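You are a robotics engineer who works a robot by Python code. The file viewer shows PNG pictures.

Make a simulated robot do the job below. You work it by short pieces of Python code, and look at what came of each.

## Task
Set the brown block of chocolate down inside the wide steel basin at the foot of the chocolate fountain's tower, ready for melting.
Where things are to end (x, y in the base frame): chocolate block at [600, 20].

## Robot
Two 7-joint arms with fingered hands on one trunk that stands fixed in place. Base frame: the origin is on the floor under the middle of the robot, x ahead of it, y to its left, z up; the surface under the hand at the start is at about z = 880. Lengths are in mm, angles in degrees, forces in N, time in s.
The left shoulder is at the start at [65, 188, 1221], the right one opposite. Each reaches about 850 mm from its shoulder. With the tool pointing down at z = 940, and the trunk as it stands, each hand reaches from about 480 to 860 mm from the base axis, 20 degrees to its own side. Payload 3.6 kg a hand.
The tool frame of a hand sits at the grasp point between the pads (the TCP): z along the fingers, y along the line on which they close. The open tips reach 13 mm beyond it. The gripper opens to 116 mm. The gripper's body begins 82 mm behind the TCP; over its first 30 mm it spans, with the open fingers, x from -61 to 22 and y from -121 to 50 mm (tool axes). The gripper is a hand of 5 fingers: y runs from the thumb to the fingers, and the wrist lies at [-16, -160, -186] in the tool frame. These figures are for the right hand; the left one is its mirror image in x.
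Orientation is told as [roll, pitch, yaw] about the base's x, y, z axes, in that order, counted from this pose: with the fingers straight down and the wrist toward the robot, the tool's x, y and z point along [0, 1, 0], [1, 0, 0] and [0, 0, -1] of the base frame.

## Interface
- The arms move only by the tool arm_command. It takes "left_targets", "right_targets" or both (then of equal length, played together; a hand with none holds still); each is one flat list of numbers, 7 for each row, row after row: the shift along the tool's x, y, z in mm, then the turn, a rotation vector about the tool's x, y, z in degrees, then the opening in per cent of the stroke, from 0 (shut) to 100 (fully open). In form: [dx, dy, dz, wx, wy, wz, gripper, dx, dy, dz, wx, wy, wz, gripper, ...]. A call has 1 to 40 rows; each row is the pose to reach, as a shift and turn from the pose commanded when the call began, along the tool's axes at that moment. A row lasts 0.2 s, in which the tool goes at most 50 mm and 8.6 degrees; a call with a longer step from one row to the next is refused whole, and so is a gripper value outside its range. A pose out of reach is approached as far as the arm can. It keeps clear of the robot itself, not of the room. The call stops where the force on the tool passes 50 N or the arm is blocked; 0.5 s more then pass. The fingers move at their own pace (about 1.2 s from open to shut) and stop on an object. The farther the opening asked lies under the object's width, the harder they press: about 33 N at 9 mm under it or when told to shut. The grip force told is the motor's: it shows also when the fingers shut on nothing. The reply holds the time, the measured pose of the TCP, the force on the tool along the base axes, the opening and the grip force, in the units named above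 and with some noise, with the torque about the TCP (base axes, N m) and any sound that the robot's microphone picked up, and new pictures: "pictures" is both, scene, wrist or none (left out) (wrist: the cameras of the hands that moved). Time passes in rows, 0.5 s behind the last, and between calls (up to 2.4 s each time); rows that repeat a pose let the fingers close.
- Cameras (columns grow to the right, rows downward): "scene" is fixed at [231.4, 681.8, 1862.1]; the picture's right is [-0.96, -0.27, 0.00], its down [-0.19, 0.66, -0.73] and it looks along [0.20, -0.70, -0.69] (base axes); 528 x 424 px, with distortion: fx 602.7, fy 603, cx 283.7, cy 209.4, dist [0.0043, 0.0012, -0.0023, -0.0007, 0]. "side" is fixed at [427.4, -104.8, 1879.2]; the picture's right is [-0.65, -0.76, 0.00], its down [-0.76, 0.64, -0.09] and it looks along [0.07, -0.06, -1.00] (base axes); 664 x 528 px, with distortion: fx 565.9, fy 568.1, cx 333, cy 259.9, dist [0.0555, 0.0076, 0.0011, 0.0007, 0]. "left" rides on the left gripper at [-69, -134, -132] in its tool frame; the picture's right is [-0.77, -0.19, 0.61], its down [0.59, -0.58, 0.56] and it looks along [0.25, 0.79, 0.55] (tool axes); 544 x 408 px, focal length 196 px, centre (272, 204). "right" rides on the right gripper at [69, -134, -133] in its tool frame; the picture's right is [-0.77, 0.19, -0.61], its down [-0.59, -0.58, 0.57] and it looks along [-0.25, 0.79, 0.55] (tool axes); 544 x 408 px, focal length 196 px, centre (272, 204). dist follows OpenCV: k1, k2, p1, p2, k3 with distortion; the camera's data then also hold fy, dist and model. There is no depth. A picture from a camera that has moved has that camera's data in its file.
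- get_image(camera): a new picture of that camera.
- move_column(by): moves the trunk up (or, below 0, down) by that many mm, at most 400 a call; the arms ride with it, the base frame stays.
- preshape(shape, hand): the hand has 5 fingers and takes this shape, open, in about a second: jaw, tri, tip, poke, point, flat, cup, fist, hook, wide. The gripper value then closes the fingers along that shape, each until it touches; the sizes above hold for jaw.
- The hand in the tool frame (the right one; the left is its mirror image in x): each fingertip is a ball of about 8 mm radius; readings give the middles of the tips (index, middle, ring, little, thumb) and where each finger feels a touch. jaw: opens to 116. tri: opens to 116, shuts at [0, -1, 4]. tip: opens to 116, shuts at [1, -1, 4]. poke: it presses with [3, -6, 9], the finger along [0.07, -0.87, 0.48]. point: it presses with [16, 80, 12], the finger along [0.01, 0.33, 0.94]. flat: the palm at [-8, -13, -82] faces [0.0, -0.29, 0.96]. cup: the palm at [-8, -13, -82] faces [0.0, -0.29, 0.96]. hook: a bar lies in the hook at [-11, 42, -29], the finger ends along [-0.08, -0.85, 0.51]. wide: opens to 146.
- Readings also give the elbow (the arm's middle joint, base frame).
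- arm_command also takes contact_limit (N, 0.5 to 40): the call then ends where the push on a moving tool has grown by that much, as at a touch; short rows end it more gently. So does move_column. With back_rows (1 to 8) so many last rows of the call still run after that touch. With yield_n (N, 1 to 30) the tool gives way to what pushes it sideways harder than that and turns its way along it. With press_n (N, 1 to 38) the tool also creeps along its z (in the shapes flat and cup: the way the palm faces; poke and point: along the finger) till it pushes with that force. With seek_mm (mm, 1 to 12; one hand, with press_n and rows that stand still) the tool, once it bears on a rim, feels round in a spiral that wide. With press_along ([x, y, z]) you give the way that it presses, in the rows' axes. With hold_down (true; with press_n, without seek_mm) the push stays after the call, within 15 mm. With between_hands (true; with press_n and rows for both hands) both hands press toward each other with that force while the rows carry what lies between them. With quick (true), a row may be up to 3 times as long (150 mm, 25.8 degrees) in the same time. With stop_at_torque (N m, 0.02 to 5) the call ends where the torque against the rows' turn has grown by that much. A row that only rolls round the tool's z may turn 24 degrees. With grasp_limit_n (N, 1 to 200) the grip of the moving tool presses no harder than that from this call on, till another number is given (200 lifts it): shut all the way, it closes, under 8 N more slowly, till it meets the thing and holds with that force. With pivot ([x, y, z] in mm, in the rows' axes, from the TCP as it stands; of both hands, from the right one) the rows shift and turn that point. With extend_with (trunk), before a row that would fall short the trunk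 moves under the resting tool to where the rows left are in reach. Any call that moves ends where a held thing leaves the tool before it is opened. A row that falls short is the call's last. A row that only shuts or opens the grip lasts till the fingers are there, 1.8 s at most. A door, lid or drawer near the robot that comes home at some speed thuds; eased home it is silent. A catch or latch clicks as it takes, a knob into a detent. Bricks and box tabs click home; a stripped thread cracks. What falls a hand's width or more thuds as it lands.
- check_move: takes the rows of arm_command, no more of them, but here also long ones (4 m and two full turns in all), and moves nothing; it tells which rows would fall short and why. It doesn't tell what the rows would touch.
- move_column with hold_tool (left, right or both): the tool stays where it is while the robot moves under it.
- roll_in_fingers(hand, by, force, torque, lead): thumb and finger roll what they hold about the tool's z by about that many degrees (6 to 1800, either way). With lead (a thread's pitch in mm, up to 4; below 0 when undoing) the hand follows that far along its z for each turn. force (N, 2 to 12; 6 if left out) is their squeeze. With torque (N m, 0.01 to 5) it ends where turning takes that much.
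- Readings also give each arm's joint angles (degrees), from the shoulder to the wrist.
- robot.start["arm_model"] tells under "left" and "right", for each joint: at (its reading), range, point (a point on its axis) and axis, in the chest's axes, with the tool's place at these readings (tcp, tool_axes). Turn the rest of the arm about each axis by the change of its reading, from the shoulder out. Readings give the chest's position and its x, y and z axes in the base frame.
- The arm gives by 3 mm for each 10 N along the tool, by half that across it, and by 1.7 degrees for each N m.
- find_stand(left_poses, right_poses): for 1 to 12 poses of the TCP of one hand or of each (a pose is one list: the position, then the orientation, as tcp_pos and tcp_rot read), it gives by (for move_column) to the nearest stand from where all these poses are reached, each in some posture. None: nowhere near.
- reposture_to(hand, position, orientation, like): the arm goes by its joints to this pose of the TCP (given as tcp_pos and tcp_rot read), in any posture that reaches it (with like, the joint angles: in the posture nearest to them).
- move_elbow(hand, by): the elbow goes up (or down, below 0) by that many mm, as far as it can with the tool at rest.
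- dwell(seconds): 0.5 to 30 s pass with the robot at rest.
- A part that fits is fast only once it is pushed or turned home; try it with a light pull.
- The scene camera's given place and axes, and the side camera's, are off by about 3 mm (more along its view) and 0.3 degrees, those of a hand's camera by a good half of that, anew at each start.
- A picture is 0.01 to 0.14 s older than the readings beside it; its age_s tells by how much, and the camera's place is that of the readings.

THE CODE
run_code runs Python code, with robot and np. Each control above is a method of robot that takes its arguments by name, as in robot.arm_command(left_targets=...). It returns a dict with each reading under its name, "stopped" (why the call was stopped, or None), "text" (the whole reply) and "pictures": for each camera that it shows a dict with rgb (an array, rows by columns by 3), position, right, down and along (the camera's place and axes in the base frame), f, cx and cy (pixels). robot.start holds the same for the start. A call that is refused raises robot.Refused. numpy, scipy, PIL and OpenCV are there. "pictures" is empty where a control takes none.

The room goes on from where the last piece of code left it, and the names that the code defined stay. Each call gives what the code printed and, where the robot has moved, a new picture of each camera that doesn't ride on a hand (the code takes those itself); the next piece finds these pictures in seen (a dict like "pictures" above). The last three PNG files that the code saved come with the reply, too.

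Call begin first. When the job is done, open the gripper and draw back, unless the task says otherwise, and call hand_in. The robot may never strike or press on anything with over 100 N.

Request:
begin()

```text
The code runs in /workdir/runs/start0.
time: 0.0
left_tcp_pos: [602.6, 65.7, 1238.9]
left_tcp_rot: [0.0, -0.1, 0.0]
left_force: [-0.2, -0.3, 0.1]
left_torque: [0.0, 0.03, -0.02]
left_finger_gap: 116.1
left_grasp_force: 0.0
left_shape: jaw
left_fingertips: [[-9.5, 66.0, 5.1], [10.1, 65.7, 5.7], [28.7, 65.9, 0.5], [43.3, 65.9, -19.7], [-0.6, -66.9, 4.0]]
left_joint angles: [81.6, 29.1, -17.8, 97.0, 31.9, -115.1, 40.3]
left_elbow: [371.8, 246.0, 1197.1]
right_tcp_pos: [465.9, -375.3, 1187.3]
right_tcp_rot: [0.0, 0.0, -0.1]
right_force: [0.6, -0.9, 0.3]
right_torque: [-0.01, -0.02, -0.02]
right_finger_gap: 115.8
right_grasp_force: 0.0
right_shape: jaw
right_fingertips: [[9.0, 66.0, 4.4], [-9.5, 66.2, 4.2], [-27.8, 66.2, -0.1], [-44.8, 65.8, -19.7], [0.9, -68.4, 4.3]]
right_joint angles: [1.7, 93.7, 33.9, 115.8, 84.2, -73.8, 29.4]
right_elbow: [73.0, -501.8, 1238.3]
trunk travel left (down, up): [-400.0, 362.0]
chest position: [23.9, -1.2, 1207.6]
chest axes: [[0.9968, -0.0002, -0.0794], [0.0002, 1.0, 0.0003], [0.0794, -0.0003, 0.9968]]
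at 0 s; pictures: scene, side
```

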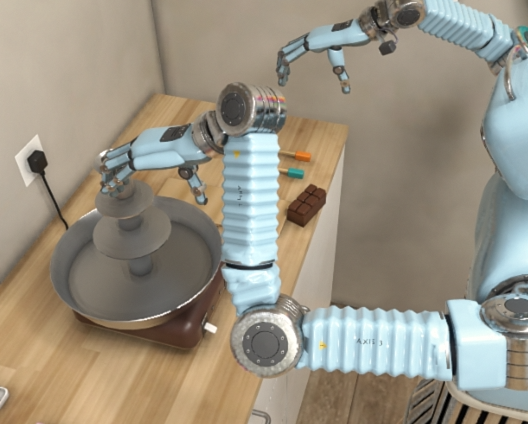

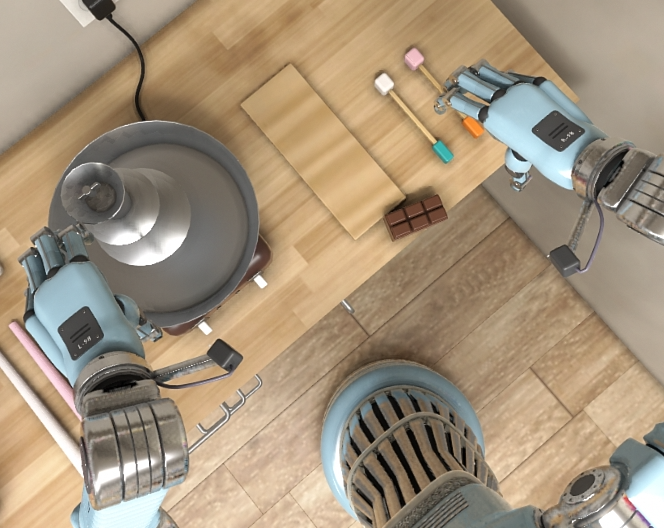

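```python
from PIL import Image
import cv2, json
print({k:(v if k not in('pictures','text','arm_model') else '...') for k,v in robot.start.items()})
print(robot.start['arm_model'])
pics={}
for c in ['scene','side','left','right']:
    r=robot.get_image(camera=c)
    p=r['pictures'][c]
    pics[c]=p
    print(c,{k:v for k,v in p.items() if k!='rgb'})
def up(p,name,box=None,s=2):
    im=Image.fromarray(np.asarray(p['rgb']).astype(np.uint8))
    if box: im=im.crop(box)
    im=im.resize((im.width*s,im.height*s),Image.LANCZOS); im.save(name)
up(pics['scene'],'scene.png',s=3)
up(pics['side'],'side.png',s=2)
a=np.hstack([pics['left']['rgb'],pics['right']['rgb']])
Image.fromarray(a).resize((a.shape[1]*3//2,a.shape[0]*3//2),Image.LANCZOS).save('wr.png')
```

```text
{'stopped': None, 'text': '...', 'time': 0.0, 'left_tcp_pos': [602.6, 65.7, 1238.9], 'left_tcp_rot': [0.0, -0.1, 0.0], 'left_force': [-0.2, -0.3, 0.1], 'left_torque': [0.0, 0.03, -0.02], 'left_finger_gap': 116.1, 'left_grasp_force': 0.0, 'left_shape': 'jaw', 'left_fingertips': [[-9.5, 66.0, 5.1], [10.1, 65.7, 5.7], [28.7, 65.9, 0.5], [43.3, 65.9, -19.7], [-0.6, -66.9, 4.0]], 'left_joint angles': [81.6, 29.1, -17.8, 97.0, 31.9, -115.1, 40.3], 'left_elbow': [371.8, 246.0, 1197.1], 'right_tcp_pos': [465.9, -375.3, 1187.3], 'right_tcp_rot': [0.0, 0.0, -0.1], 'right_force': [0.6, -0.9, 0.3], 'right_torque': [-0.01, -0.02, -0.02], 'right_finger_gap': 115.8, 'right_grasp_force': 0.0, 'right_shape': 'jaw', 'right_fingertips': [[9.0, 66.0, 4.4], [-9.5, 66.2, 4.2], [-27.8, 66.2, -0.1], [-44.8, 65.8, -19.7], [0.9, -68.4, 4.3]], 'right_joint angles': [1.7, 93.7, 33.9, 115.8, 84.2, -73.8, 29.4], 'right_elbow': [73.0, -501.8, 1238.3], 'trunk travel left (down, up)': [-400.0, 362.0], 'chest position': [23.9, -1.2, 1207.6], 'chest axes':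 [[0.9968, -0.0002, -0.0794], [0.0002, 1.0, 0.0003], [0.0794, -0.0003, 0.9968]], 'pictures': '...', 'arm_model': '...'}
{'left': {'at': [81.57, 29.14, -17.76, 96.96, 31.94, -115.13, 40.31], 'range': [[-66.0, 170.0], [-23.0, 147.0], [-147.0, 147.0], [2.0, 144.0], [-164.0, 164.0], [-115.0, 115.0], [-172.0, 172.0]], 'point': [[19.6, 125.0, 0.0], [39.5, 187.9, 16.4], [130.0, 210.4, 9.3], [347.3, 246.5, 16.3], [383.7, 197.6, 91.2], [399.9, 82.9, 249.2], [443.6, 82.9, 215.7]], 'axis': [[0.0001, -0.9554, -0.2952], [0.1462, -0.292, 0.9452], [-0.9678, -0.2402, 0.0755], [0.1506, -0.7926, -0.5909], [-0.083, 0.5854, -0.8065], [-0.3934, -0.7628, -0.5133], [-0.7938, 0.0001, 0.6082]], 'slides': [False, False, False, False, False, False, False], 'tcp': [574.3, 66.7, 76.1], 'tool_axes': [[-0.0002, 1.0, -0.0003], [0.9969, 0.0002, 0.0791], [0.0791, -0.0003, -0.9969]]}, 'right': {'at': [1.68, 93.65, 33.91, 115.77, 84.22, -73.83, 29.4], 'range': [[-66.0, 170.0], [-23.0, 147.0], [-147.0, 147.0], [2.0, 144.0], [-164.0, 164.0], [-115.0, 115.0], [-172.0, 172.0]], 'point': [[19.6, -124.2, 0.1], [20.2, -192.2, 0.1], [20.8, -285.6, 6.1], [46.0, -502.3, 37.0], [123.7, -484.4, 91.6], [266.6, -391.9, 188.5], [310.3, -391.9, 155.0]], 'axis': [[-0.0001, -0.9552, 0.2958], [-0.9996, -0.0086, -0.0283], [0.0068, -0.9979, 0.0641], [-0.5815, 0.0482, 0.8121], [0.7296, 0.4724, 0.4944], [0.2995, -0.8707, 0.39], [0.7937, 0.0004, -0.6084]], 'slides': [False, False, False, False, False, False, False], 'tcp': [440.9, -375.6, 15.3], 'tool_axes': [[-0.0009, 1.0, -0.0005], [0.9969, 0.001, 0.079], [0.079, -0.0004, -0.9969]]}}
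scene {'position': array([ 231.4,  681.8, 1862.1]), 'right': array([-0.9631, -0.2692,  0.    ]), 'down': array([-0.1853,  0.6627, -0.7256]), 'along': array([ 0.1953, -0.6988, -0.6881]), 'f': 602.7, 'cx': 283.7, 'cy': 209.4, 'fy': 603.0, 'dist': array([ 0.0043,  0.0012, -0.0023, -0.0007,  0.    ]), 'model': 'radial', 'age_s': 0.016}
side {'position': array([ 427.4, -104.8, 1879.2]), 'right': array([-0.6467, -0.7628,  0.    ]), 'down': array([-0.7596,  0.644 , -0.0908]), 'along': array([ 0.0692, -0.0587, -0.9959]), 'f': 565.9, 'cx': 333.0, 'cy': 259.9, 'fy': 568.1, 'dist': array([0.0555, 0.0076, 0.0011, 0.0007, 0.    ]), 'model': 'radial', 'age_s': 0.017}
left {'position': array([ 468.7,   -3.3, 1371.2]), 'right': array([-0.1868, -0.7689, -0.6115]), 'down': array([-0.5778,  0.5893, -0.5646]), 'along': array([ 0.7945,  0.2479, -0.5543]), 'f': 196.2, 'cx': 272.0, 'cy': 204.0, 'age_s': 0.026}
right {'position': array([ 330.7, -305.9, 1319.7]), 'right': array([ 0.1863, -0.7694,  0.611 ]), 'down': array([-0.5763, -0.5892, -0.5662]), 'along': array([ 0.7957, -0.2466, -0.5532]), 'f': 196.2, 'cx': 272.0, 'cy': 204.0, 'age_s': 0.019}
at 0 s; pictures: scene.png, side.png, wr.png
```

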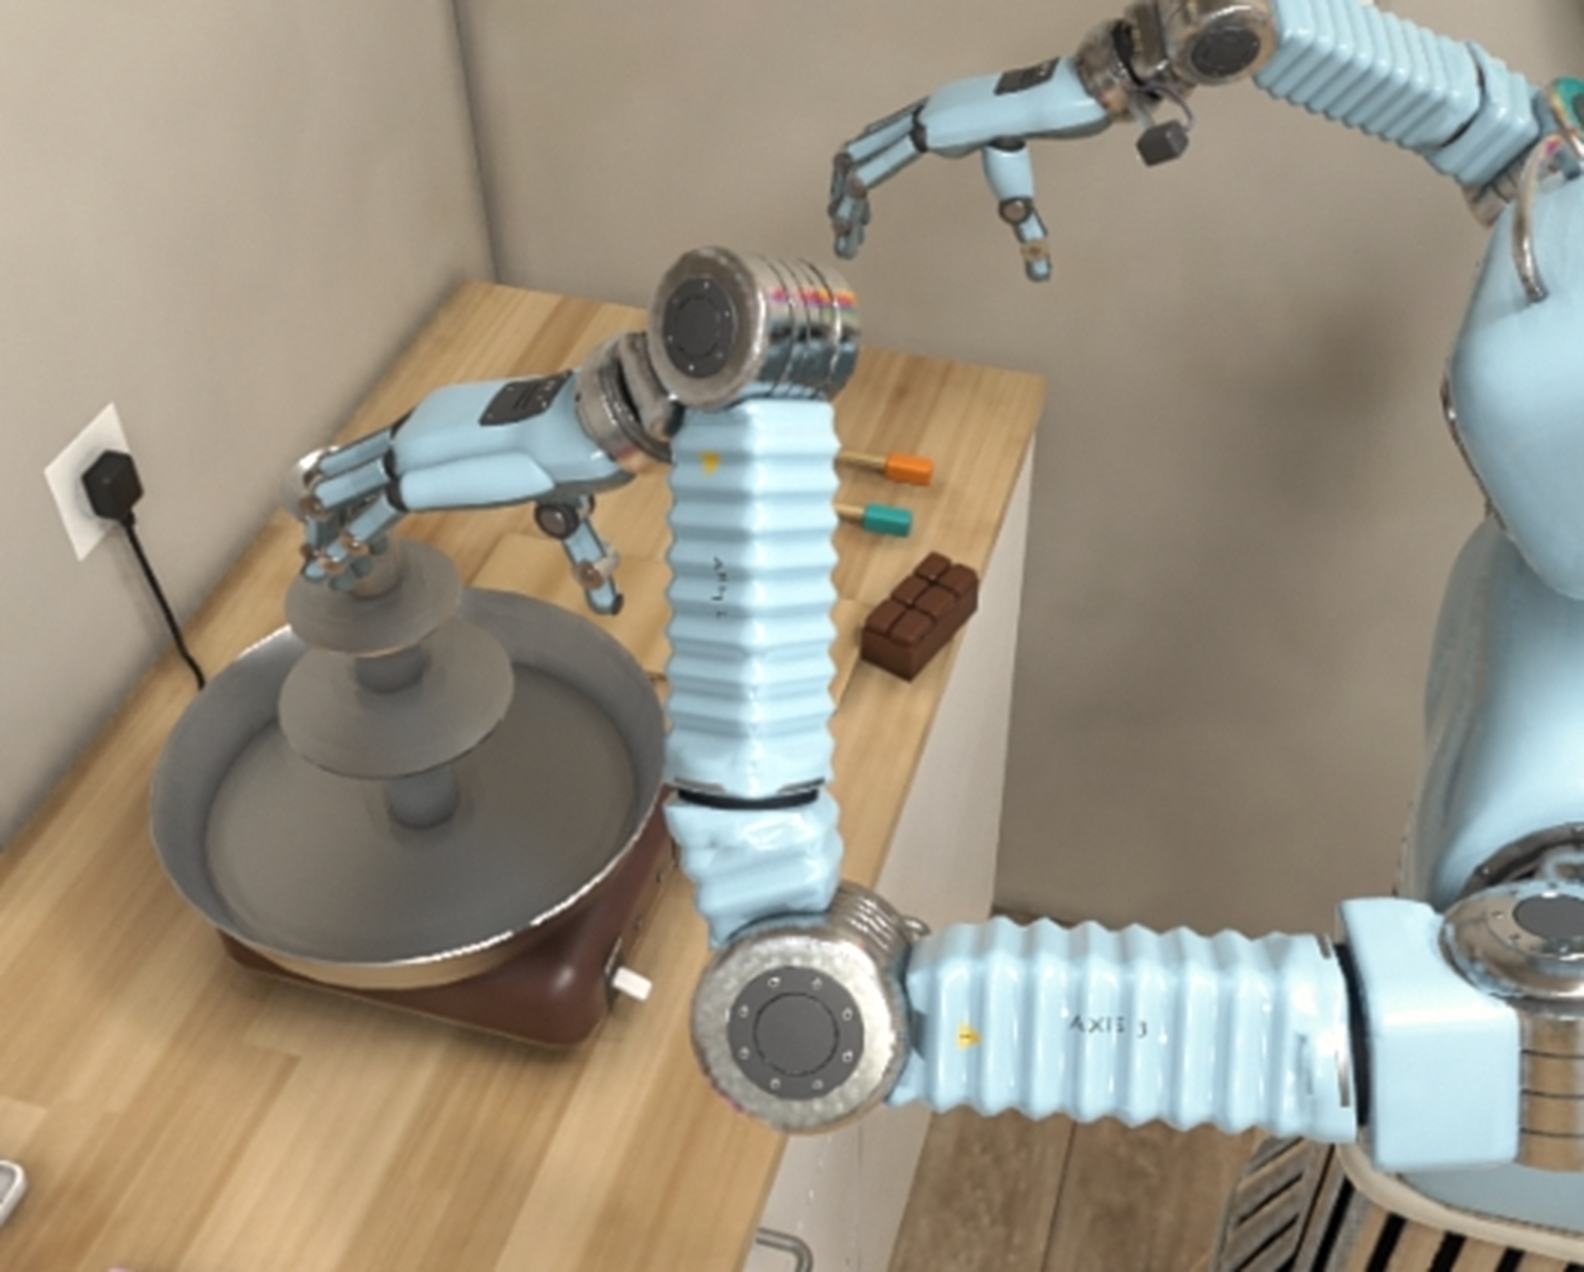

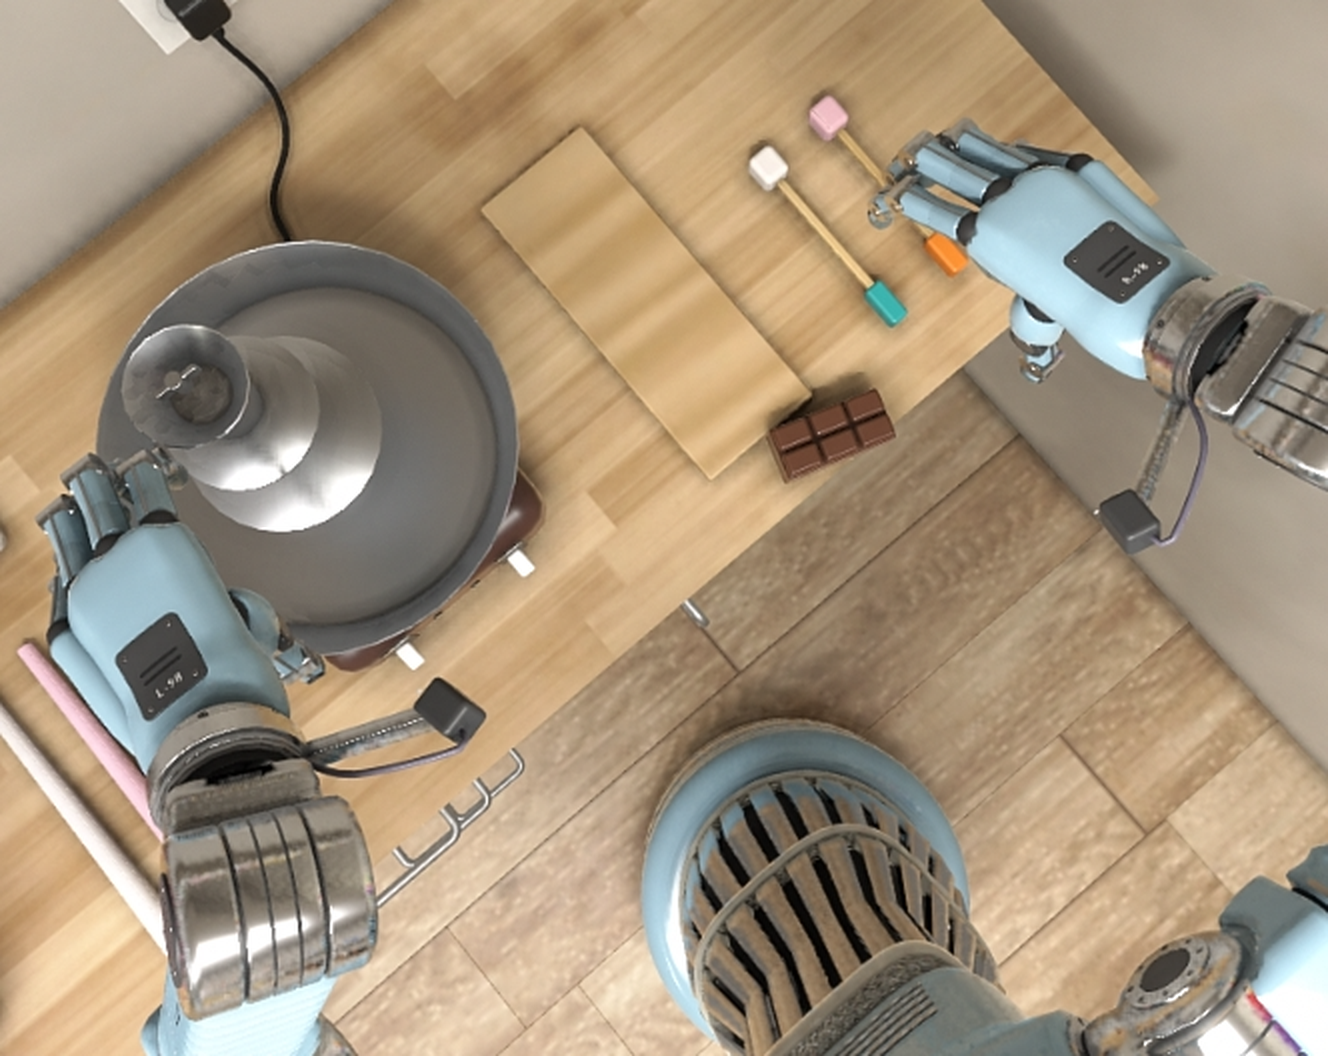

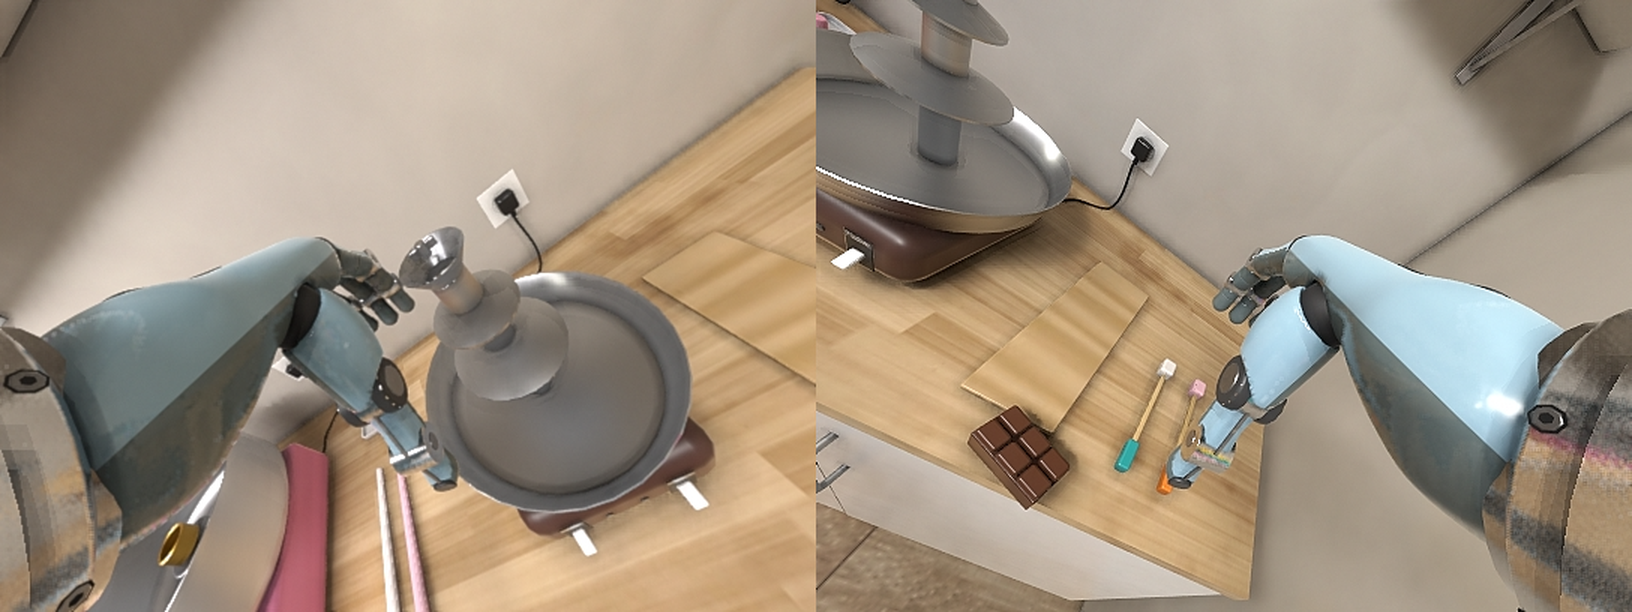

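```python
def K(p): return np.array([[p['f'],0,p['cx']],[0,p.get('fy',p['f']),p['cy']],[0,0,1.]])
def Rm(p): return np.array([p['right'],p['down'],p['along']],float)
def D(p): return np.asarray(p.get('dist',np.zeros(5)),float)
def ray(p,u,v):
    n=cv2.undistortPoints(np.array([[[u,v]]],float),K(p),D(p))[0,0]
    d=Rm(p).T@np.array([n[0],n[1],1.]); return np.asarray(p['position'],float),d/np.linalg.norm(d)
def onz(p,u,v,z):
    o,d=ray(p,u,v); return o+d*(z-o[2])/d[2]
def proj(p,P):
    P=np.atleast_2d(np.asarray(P,float)); Q=(P-np.asarray(p['position']))@Rm(p).T
    return cv2.projectPoints(Q,np.zeros(3),np.zeros(3),K(p),D(p))[0][:,0]
def tri(*obs):
    A=np.zeros((3,3));b=np.zeros(3)
    for p,u,v in obs:
        o,d=ray(p,u,v);M=np.eye(3)-np.outer(d,d);A+=M;b+=M@o
    X=np.linalg.solve(A,b)
    return X,[np.round(proj(p,X)[0]-[u,v],1) for p,u,v in obs]
from PIL import ImageDraw
def zoom(p,box,s,name=None,pts=None,lines=None,grid=10):
    im=Image.fromarray(np.asarray(p['rgb']).astype(np.uint8)).crop(box)
    im=im.resize((im.width*s,im.height*s),Image.BICUBIC)
    d=ImageDraw.Draw(im)
    T=lambda u,v:((u-box[0]+.5)*s,(v-box[1]+.5)*s)
    if grid:
        for u in range((box[0]//grid+1)*grid,box[2],grid):
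            x,_=T(u,0); d.line([(x,0),(x,8)],fill='blue'); d.text((x+2,8),str(u),fill='blue')
        for v in range((box[1]//grid+1)*grid,box[3],grid):
            _,y=T(0,v); d.line([(0,y),(8,y)],fill='blue'); d.text((10,y-5),str(v),fill='blue')
    if pts is not None:
        for u,v in proj(p,pts):
            x,y=T(u,v); d.ellipse([x-2,y-2,x+2,y+2],fill='red')
    for L in (lines or []):
        d.line([T(u,v) for u,v in proj(p,L)],fill='lime',width=1)
    if name: im.save(name)
    return im
zoom(pics['scene'],(275,170,340,235),12,'a.png')
zoom(pics['side'],(375,180,455,250),12,'b.png')
zoom(pics['right'],(90,260,180,350),10,'c.png')
```

```text
at 0 s; pictures: a.png, b.png, c.png
```

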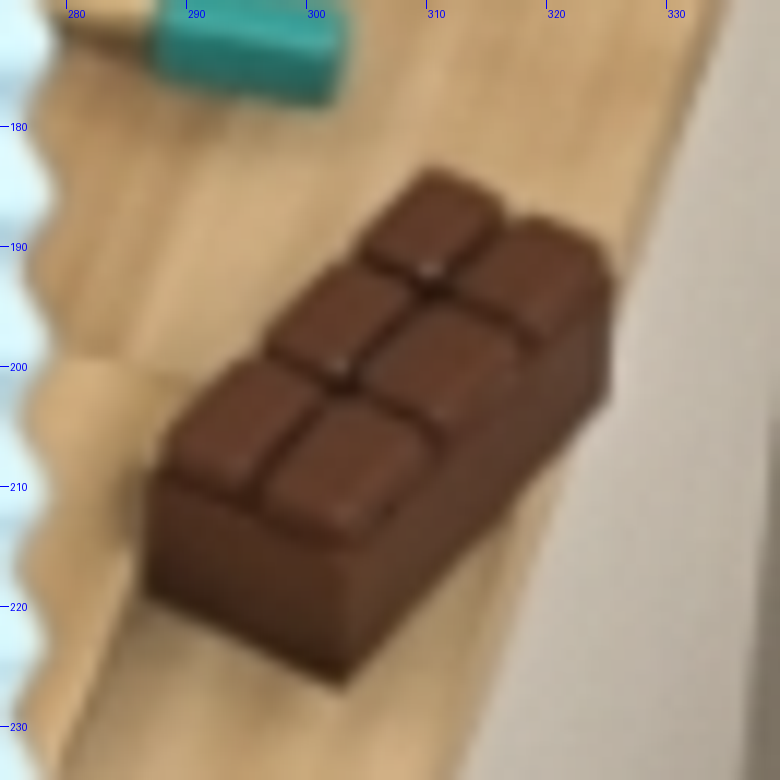

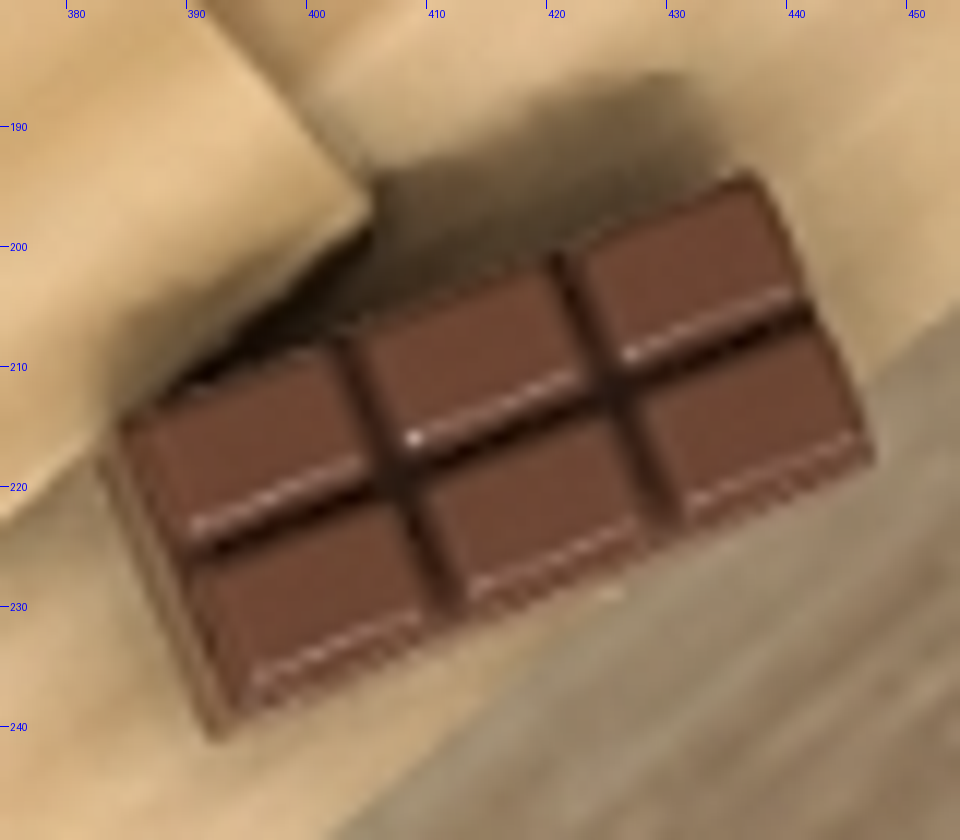

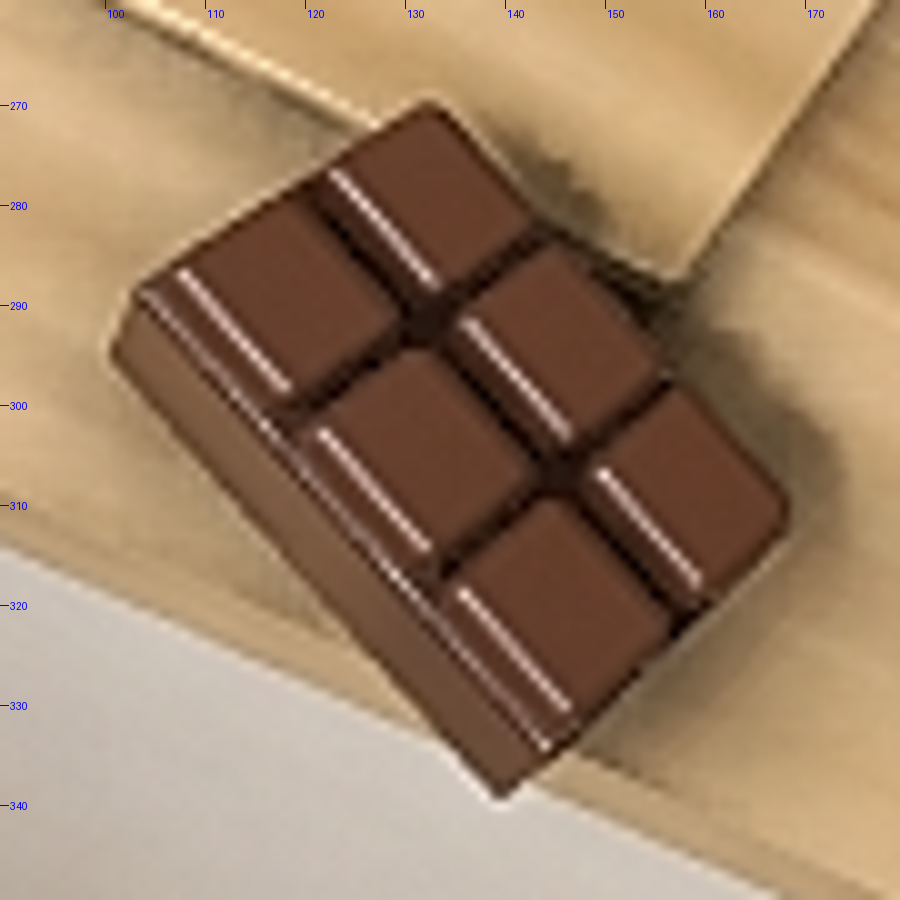

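```python
S,T,RW,LW=pics['scene'],pics['side'],pics['right'],pics['left']
np.set_printoptions(precision=1,suppress=True)
print('cross L',tri((S,303,201.6),(T,407.4,219.2),(RW,131.5,291.7)))
print('cross R',tri((S,310.3,193.7),(T,425.8,212),(RW,145,306.5)))
print('bot near-left',tri((S,303,227),(T,392.3,241.5),(RW,100.3,294.5)))
print('bot near-right',tri((S,325.5,202.7),(RW,139.5,339.5)))
print('top near-left',tri((S,303.5,215.5),(T,394,240.3),(RW,103,288.5)))
print('top near-right',tri((S,325.7,192.7),(T,447.6,218),(RW,144.5,335.3)))
print('bot far-left',tri((S,286.3,219.2),(T,382.5,217)))
print('board corner',tri((T,405.7,197),(RW,157.5,288)))
print('board corner2',tri((T,355,238),(RW,97,257)))
for z in (905,910,915):
    print(z,[onz(T,u,v,z) for u,v in [(384.3,214.7),(437,193.5),(447.6,218),(394,240.3)]])
zoom(S,(40,140,240,360),5,'a.png',grid=20)
zoom(T,(40,110,280,345),5,'b.png',grid=20)
zoom(LW,(255,140,485,380),5,'c.png',grid=20)
```

```text
cross L (array([ 460.1, -296.9,  933.9]), [array([-0.3,  0.1]), array([0. , 3.3]), array([ 4.1, -1.2])])
cross R (array([ 450.2, -327.7,  933.9]), [array([-0.1,  0. ]), array([-0.7,  3.3]), array([ 4.1, -1. ])])
bot near-left (array([ 449.9, -259.9,  891.7]), [array([-0.3, -0.2]), array([-0.2,  2.8]), array([ 3.4, -0.7])])
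bot near-right (array([ 416.2, -347.7,  896. ]), [array([0.3, 0.1]), array([ 0.3, -0.5])])
top near-left (array([ 448.8, -259.6,  927.4]), [array([-0.1,  0.2]), array([0.6, 2.1]), array([ 3.1, -1.5])])
top near-right (array([ 419.2, -351.9,  923.9]), [array([-0.2, -0.1]), array([-0.7,  2.9]), array([ 3.6, -0.7])])
bot far-left (array([ 496. , -280.2,  884.8]), [array([-0.8, -0. ]), array([0.9, 0.7])])
board corner (array([ 495.2, -328. ,  896.2]), [array([-0.8,  2.5]), array([ 2.7, -0.3])])
board corner2 (array([ 496.3, -213.7,  893.3]), [array([-0.1,  3.1]), array([ 4. , -0.9])])
905 [array([ 497.4, -281.2,  905. ]), array([ 466.2, -375.3,  905. ]), array([ 422., -361.,  905.]), array([ 452.7, -264.8,  905. ])]
910 [array([ 497. , -280.3,  910. ]), array([ 466. , -373.9,  910. ]), array([ 422. , -359.7,  910. ]), array([ 452.5, -264. ,  910. ])]
915 [array([ 496.7, -279.4,  915. ]), array([ 465.8, -372.5,  915. ]), array([ 422.1, -358.4,  915. ]), array([ 452.4, -263.2,  915. ])]
at 0 s; pictures: a.png, b.png, c.png
```

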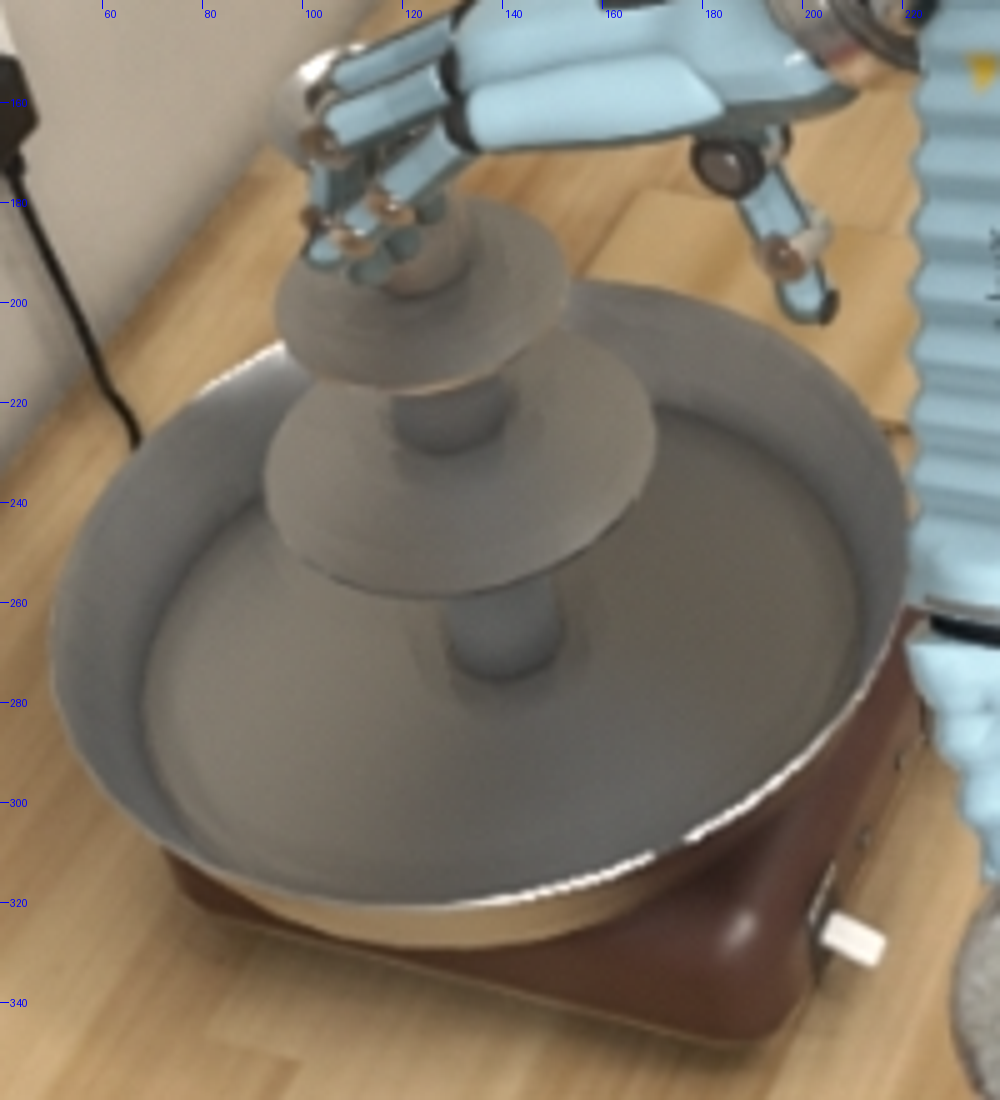

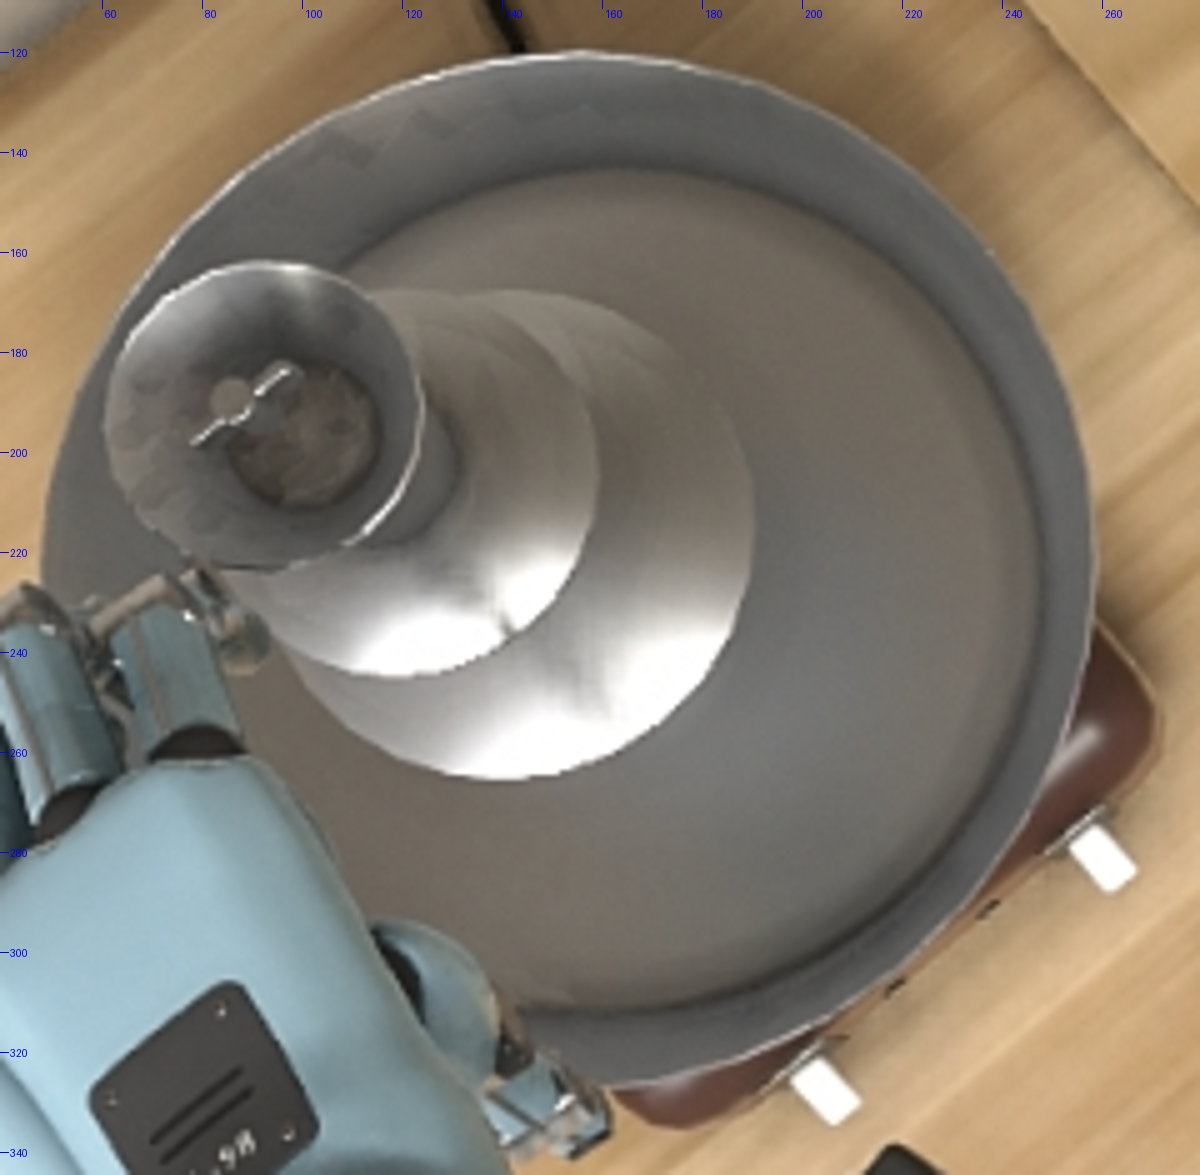

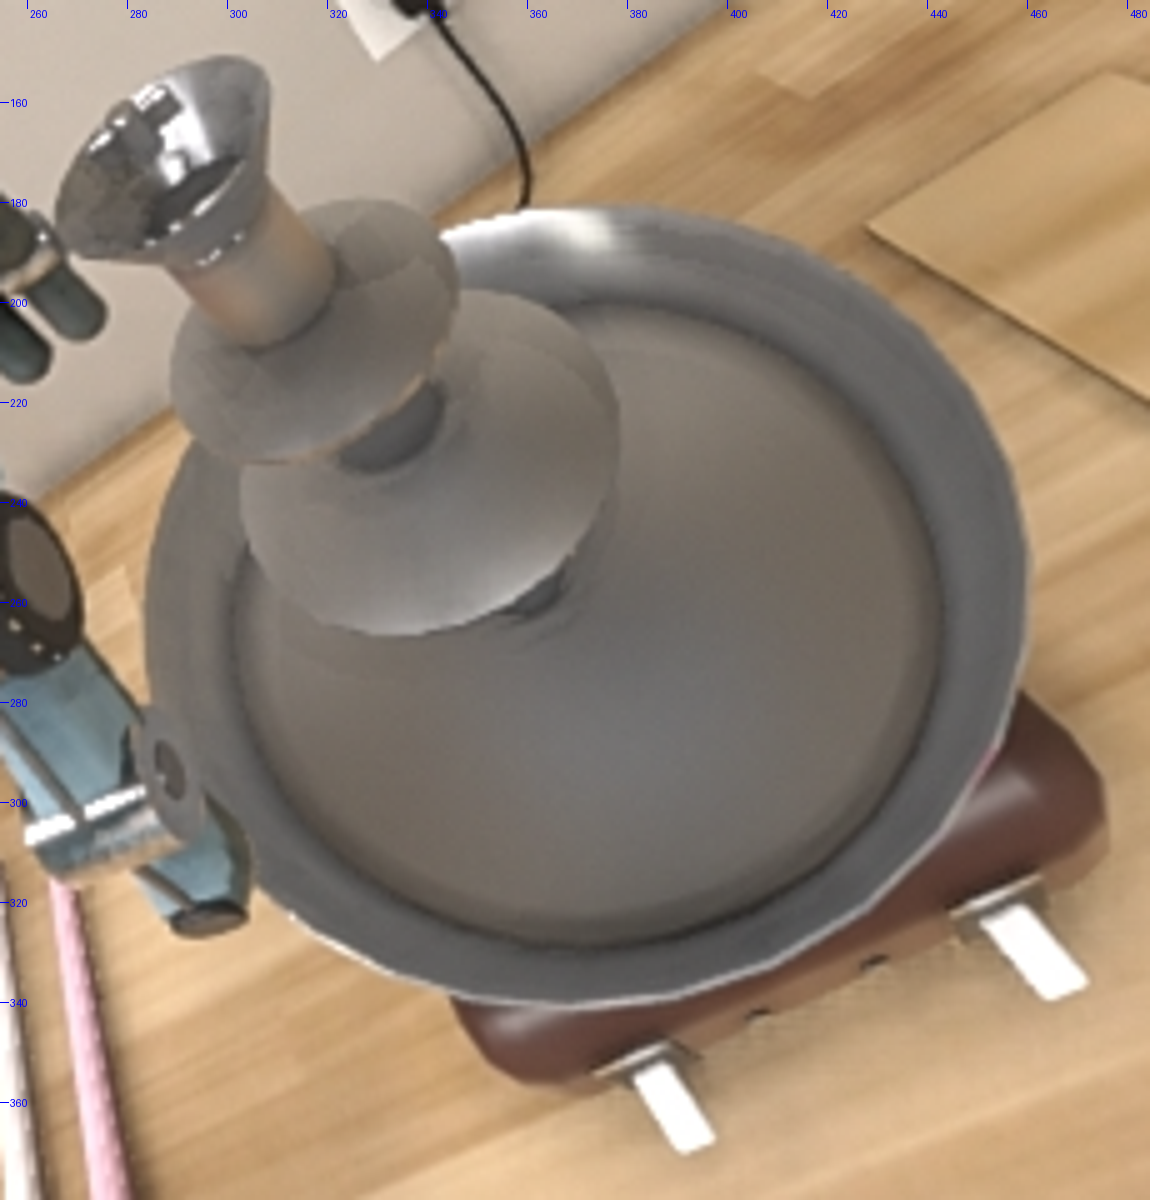

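```python
from scipy.optimize import least_squares
def zs(pts,box,s): return [(box[0]+x/s-.5,box[1]+y/s-.5) for x,y in pts]
bS=(40,140);bT=(40,110);bL=(255,140)
data={
'rim':[(S,zs([(52,650),(80,530),(150,435),(280,343),(600,281),(750,315),(860,400),(906,500),(865,690),(760,797),(600,872),(430,908),(250,890),(110,800)],bS,5)),
       (T,zs([(45,520),(100,345),(240,175),(400,85),(580,52),(800,100),(990,250),(1080,430),(1097,580),(1065,740),(960,915),(820,1025),(650,1085)],bT,5)),
       (LW,zs([(145,610),(180,450),(500,213),(620,205),(800,245),(960,370),(1028,560),(1000,750),(870,905),(700,990),(560,1005),(400,978),(290,915)],bL,5))],
'floor':[(S,zs([(145,690),(175,585),(255,500),(680,408),(790,470),(858,590),(175,810)],bS,5)),
       (T,zs([(350,262),(480,190),(630,167),(800,205),(950,320),(1025,460),(1042,590),(1010,750),(900,900),(750,990),(620,1012)],bT,5)),
       (LW,zs([(232,630),(620,303),(760,340),(880,440),(943,600),(910,760),(780,895),(600,947),(420,910),(290,800)],bL,5))],
't1':[(S,zs([(265,480),(300,560),(430,598),(560,565),(640,495),(656,430),(620,360),(300,400)],bS,5)),
       (T,zs([(500,289),(640,328),(730,430),(755,520),(720,650),(630,745),(510,779),(380,745),(310,685)],bT,5)),
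       (LW,zs([(240,490),(290,600),(400,635),(520,595),(600,505),(620,420),(580,330),(480,290)],bL,5))],
't2':[(S,zs([(275,315),(320,380),(410,393),(510,355),(570,275),(540,220),(480,198)],bS,5)),
       (T,zs([(420,289),(530,335),(598,470),(570,580),(490,652),(400,677),(300,650)],bT,5)),
       (LW,zs([(170,385),(200,445),(280,463),(380,420),(458,300),(430,225),(360,199)],bL,5))],
'top':[(T,zs([(105,410),(150,310),(260,261),(370,300),(424,410),(380,520),(270,572),(150,530)],bT,5)),
       (LW,zs([(57,215),(100,130),(170,75),(230,57),(268,95),(240,175),(160,240),(90,258)],bL,5))],
}
circ={}
for k,obs in data.items():
    def res(q):
        return np.array([np.linalg.norm(onz(p,u,v,q[2])[:2]-q[:2])-q[3] for p,pts in obs for u,v in pts])
    o=least_squares(res,[680,60,1000,100]); circ[k]=o.x
    print(k,o.x,np.std(o.fun).round(2))
    for p,pts in obs:
        o2=least_squares(lambda q:np.array([np.linalg.norm(onz(p,u,v,o.x[2])[:2]-q[:2])-q[2] for u,v in pts]),o.x[[0,1,3]])
        print('   ',o2.x)
```

```text
rim [ 703.3   18.3 1024.2  158.7] 2.57
    [703.2  16.9 158.7]
    [705.6  15.1 158.5]
    [700.5  21.8 157.8]
floor [704.5  18.5 979.  136.6] 2.84
    [704.9  15.3 135.8]
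    [706.7  15.2 136. ]
    [700.9  21.7 135.3]
t1 [ 703.8   17.7 1080.9   69.5] 2.61
    [703.8  15.8  70.2]
    [706.4  15.5  69.4]
    [701.2  21.7  69.4]
t2 [ 702.9   17.9 1161.1   49.7] 3.16
    [703.9  15.7  50.2]
    [705.8  15.6  49.6]
    [698.5  21.6  49.2]
top [ 709.3   19.9 1234.    36.1] 1.55
    [709.4  17.7  35.9]
    [709.5  22.1  36.2]
at 0 s; pictures: none, as the robot has not moved
```

```python
from scipy.spatial.transform import Rotation as Ro
R0=np.array([[0,1,0],[1,0,0],[0,0,-1.]]).T
def RofE(e): return Ro.from_euler('xyz',e,degrees=True).as_matrix()@R0
def EofR(R): return Ro.from_matrix(R@R0.T).as_euler('xyz',degrees=True)
last=dict(robot.start)
cmd={h:(np.array(last[h+'_tcp_pos']),RofE(last[h+'_tcp_rot'])) for h in('left','right')}
grip={'left':100,'right':100}
def sync(h,r=None):
    r=r or last; cmd[h]=(np.array(r[h+'_tcp_pos']),RofE(r[h+'_tcp_rot']))
def rows(h,P,R=None,g=None,step=25,astep=5,hold=0):
    p0,Ra=cmd[h]; R=Ra if R is None else R; g=grip[h] if g is None else g
    d=Ra.T@(np.array(P,float)-p0); w=Ro.from_matrix(Ra.T@R).as_rotvec(degrees=True)
    n=int(max(1,np.ceil(np.linalg.norm(d)/step),np.ceil(np.linalg.norm(w)/astep)))
    out=[]
    for i in list(range(1,n+1))+[n]*hold: out+=list(d*i/n)+list(w*i/n)+[g]
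    return [float(x) for x in out]
def show(r,h):
    print('stopped:',r['stopped'],'|',{k[len(h)+1:]:v for k,v in r.items() if k.startswith(h+'_')})
    print('  other:',{k:v for k,v in r.items() if not k.startswith(('left_','right_')) and k not in('text','pictures','stopped','chest axes')})
def go(h,P,R=None,g=None,step=25,astep=5,hold=0,**kw):
    global last
    rw=rows(h,P,R,g,step,astep,hold)
    r=robot.arm_command(**{h+'_targets':rw},**kw); last=r
    if g is not None: grip[h]=g
    Rt=cmd[h][1] if R is None else R
    if r['stopped'] or np.linalg.norm(np.array(r[h+'_tcp_pos'])-P)>6: sync(h,r); print('!! resync',r['text'][:400])
    else: cmd[h]=(np.array(P,float),Rt)
    show(r,h); return r
def Rgrip(yaw,lean):
    # closing line horizontal at the given yaw, hand leaned about the closing line away from the tower
    return Ro.from_euler('z',yaw,degrees=True).as_matrix()@Ro.from_euler('x',-lean,degrees=True).as_matrix()@R0
print(Rgrip(90,30).round(2).tolist())
for lean in (25,35):
    poses=[[458,-312,915]+list(EofR(Rgrip(72,lean))),[458,-312,1090]+list(EofR(Rgrip(72,lean))),[560,0,1080]+list(EofR(Rgrip(90,lean))),[606,20,1000]+list(EofR(Rgrip(90,lean)))]
    poses=[[float(x) for x in p] for p in poses]
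    print(lean,robot.find_stand(right_poses=poses))
    for p in poses:
        print(p, robot.check_move(right_targets=rows('right',p[:3],RofE(p[3:]),step=999,astep=999))['text'])
print(robot.check_move(left_targets=rows('left',[500,250,1260]))['text'])
```

```text
[[-0.87, 0.0, 0.5], [0.0, 1.0, -0.0], [-0.5, 0.0, -0.87]]
25 {'stopped': None, 'text': 'by: -100.0', 'by': -100.0, 'pictures': {}}
[458.0, -312.0, 915.0, -25.0, -1.2722218725854067e-14, 72.00000000000001] every row is in reach
right fingertips at the last pose, as now bent (base frame): [[471.0, -248.0, 907.0], [488.0, -253.0, 915.0], [501.0, -258.0, 927.0], [507.0, -260.0, 952.0], [438.0, -377.0, 912.0]]
[458.0, -312.0, 1090.0, -25.0, -1.2722218725854067e-14, 72.00000000000001] every row is in reach
right fingertips at the last pose, as now bent (base frame): [[471.0, -248.0, 1082.0], [488.0, -253.0, 1090.0], [501.0, -258.0, 1102.0], [507.0, -260.0, 1127.0], [438.0, -377.0, 1087.0]]
[560.0, 0.0, 1080.0, -25.000000000000004, 0.0, 90.0] every row is in reach
right fingertips at the last pose, as now bent (base frame): [[552.0, 66.0, 1072.0], [569.0, 66.0, 1080.0], [583.0, 66.0, 1092.0], [589.0, 66.0, 1117.0], [560.0, -67.0, 1077.0]]
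[606.0, 20.0, 1000.0, -25.000000000000004, 0.0, 90.0] every row is in reach
right fingertips at the last pose, as now bent (base frame): [[598.0, 86.0, 992.0], [615.0, 86.0, 1000.0], [629.0, 86.0, 1012.0], [635.0, 86.0, 1037.0], [606.0, -47.0, 997.0]]
35 {'stopped': None, 'text': 'by: 0.0', 'by': 0.0, 'pictures': {}}
[458.0, -312.0, 915.0, -35.0, 0.0, 72.0] every row is in reach
right fingertips at the last pose, as now bent (base frame): [[473.0, -249.0, 906.0], [487.0, -253.0, 917.0], [499.0, -257.0, 931.0], [500.0, -257.0, 957.0], [438.0, -377.0, 912.0]]
[458.0, -312.0, 1090.0, -35.0, 0.0, 72.0] every row is in reach
right fingertips at the last pose, as now bent (base frame): [[473.0, -249.0, 1081.0], [488.0, -253.0, 1092.0], [499.0, -257.0, 1106.0], [500.0, -257.0, 1132.0], [438.0, -377.0, 1087.0]]
[560.0, 0.0, 1080.0, -35.0, 0.0, 89.99999999999999] every row is in reach
right fingertips at the last pose, as now bent (base frame): [[553.0, 66.0, 1071.0], [569.0, 66.0, 1082.0], [581.0, 66.0, 1096.0], [582.0, 66.0, 1122.0], [560.0, -67.0, 1077.0]]
[606.0, 20.0, 1000.0, -35.0, 0.0, 89.99999999999999] every row is in reach
right fingertips at the last pose, as now bent (base frame): [[599.0, 86.0, 991.0], [615.0, 86.0, 1002.0], [627.0, 86.0, 1016.0], [628.0, 86.0, 1042.0], [606.0, -47.0, 997.0]]
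every row is in reach
left fingertips at the last pose, as now bent (base frame): [[566.0, 242.0, 1254.0], [566.0, 261.0, 1254.0], [566.0, 279.0, 1259.0], [566.0, 295.0, 1279.0], [433.0, 251.0, 1255.0]]
at 0 s; pictures: scene, side
```

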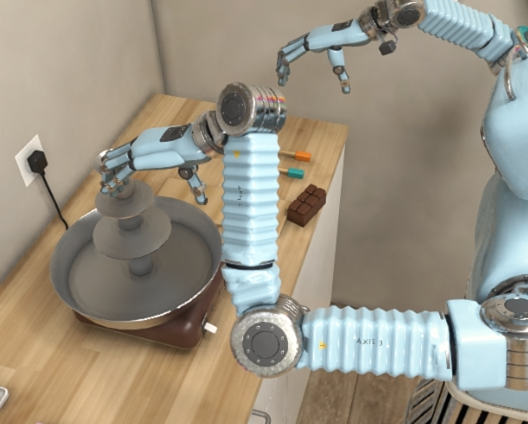

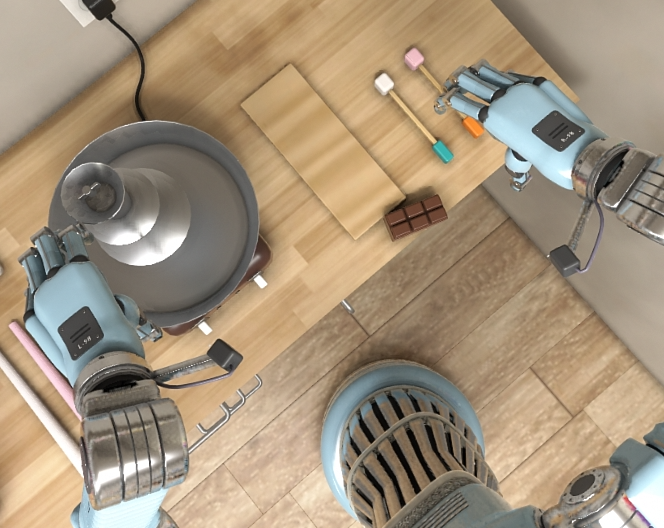

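```python
r=go('left',[560,120,1255])
r=go('left',[480,260,1260],pictures='wrist')
up(r['pictures']['left'],'a.png',s=2)
L2=r['pictures']['left']
```

```text
stopped: None | {'tcp_pos': [557.9, 120.8, 1254.9], 'tcp_rot': [0.0, -0.2, -0.1], 'force': [-0.8, -0.4, -0.4], 'torque': [-0.04, -0.01, 0.04], 'finger_gap': 116.1, 'grasp_force': 0.1, 'shape': 'jaw', 'fingertips': [[-9.5, 66.0, 5.1], [10.1, 65.7, 5.7], [28.7, 65.9, 0.5], [43.3, 65.9, -19.7], [-0.6, -66.9, 4.0]], 'joint angles': [81.3, 45.0, -19.7, 107.5, 49.5, -115.6, 48.3], 'elbow': [345.0, 321.1, 1223.9]}
  other: {'time': 1.1, "left joints allow a turn about the tool's z of": [100.0, -90.0], 'trunk travel left (down, up)': [-400.0, 362.0], 'chest position': [23.7, -1.0, 1208.0]}
stopped: None | {'tcp_pos': [481.1, 259.5, 1257.4], 'tcp_rot': [-0.1, -0.1, -0.1], 'force': [-0.5, 0.2, 0.6], 'torque': [0.02, 0.04, 0.02], 'finger_gap': 116.1, 'grasp_force': 0.1, 'shape': 'jaw', 'fingertips': [[-9.5, 66.0, 5.1], [10.1, 65.7, 5.7], [28.7, 65.9, 0.5], [43.3, 65.9, -19.7], [-0.6, -66.9, 4.0]], 'joint angles': [64.8, 82.4, -10.4, 119.6, 78.3, -97.5, 47.3], 'elbow': [202.8, 466.3, 1262.5]}
  other: {'time': 3.0, "left joints allow a turn about the tool's z of": [90.0, -110.0], 'trunk travel left (down, up)': [-400.0, 362.0], 'chest position': [22.7, 0.4, 1213.4]}
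at 3 s; pictures: scene, side, a.png
```

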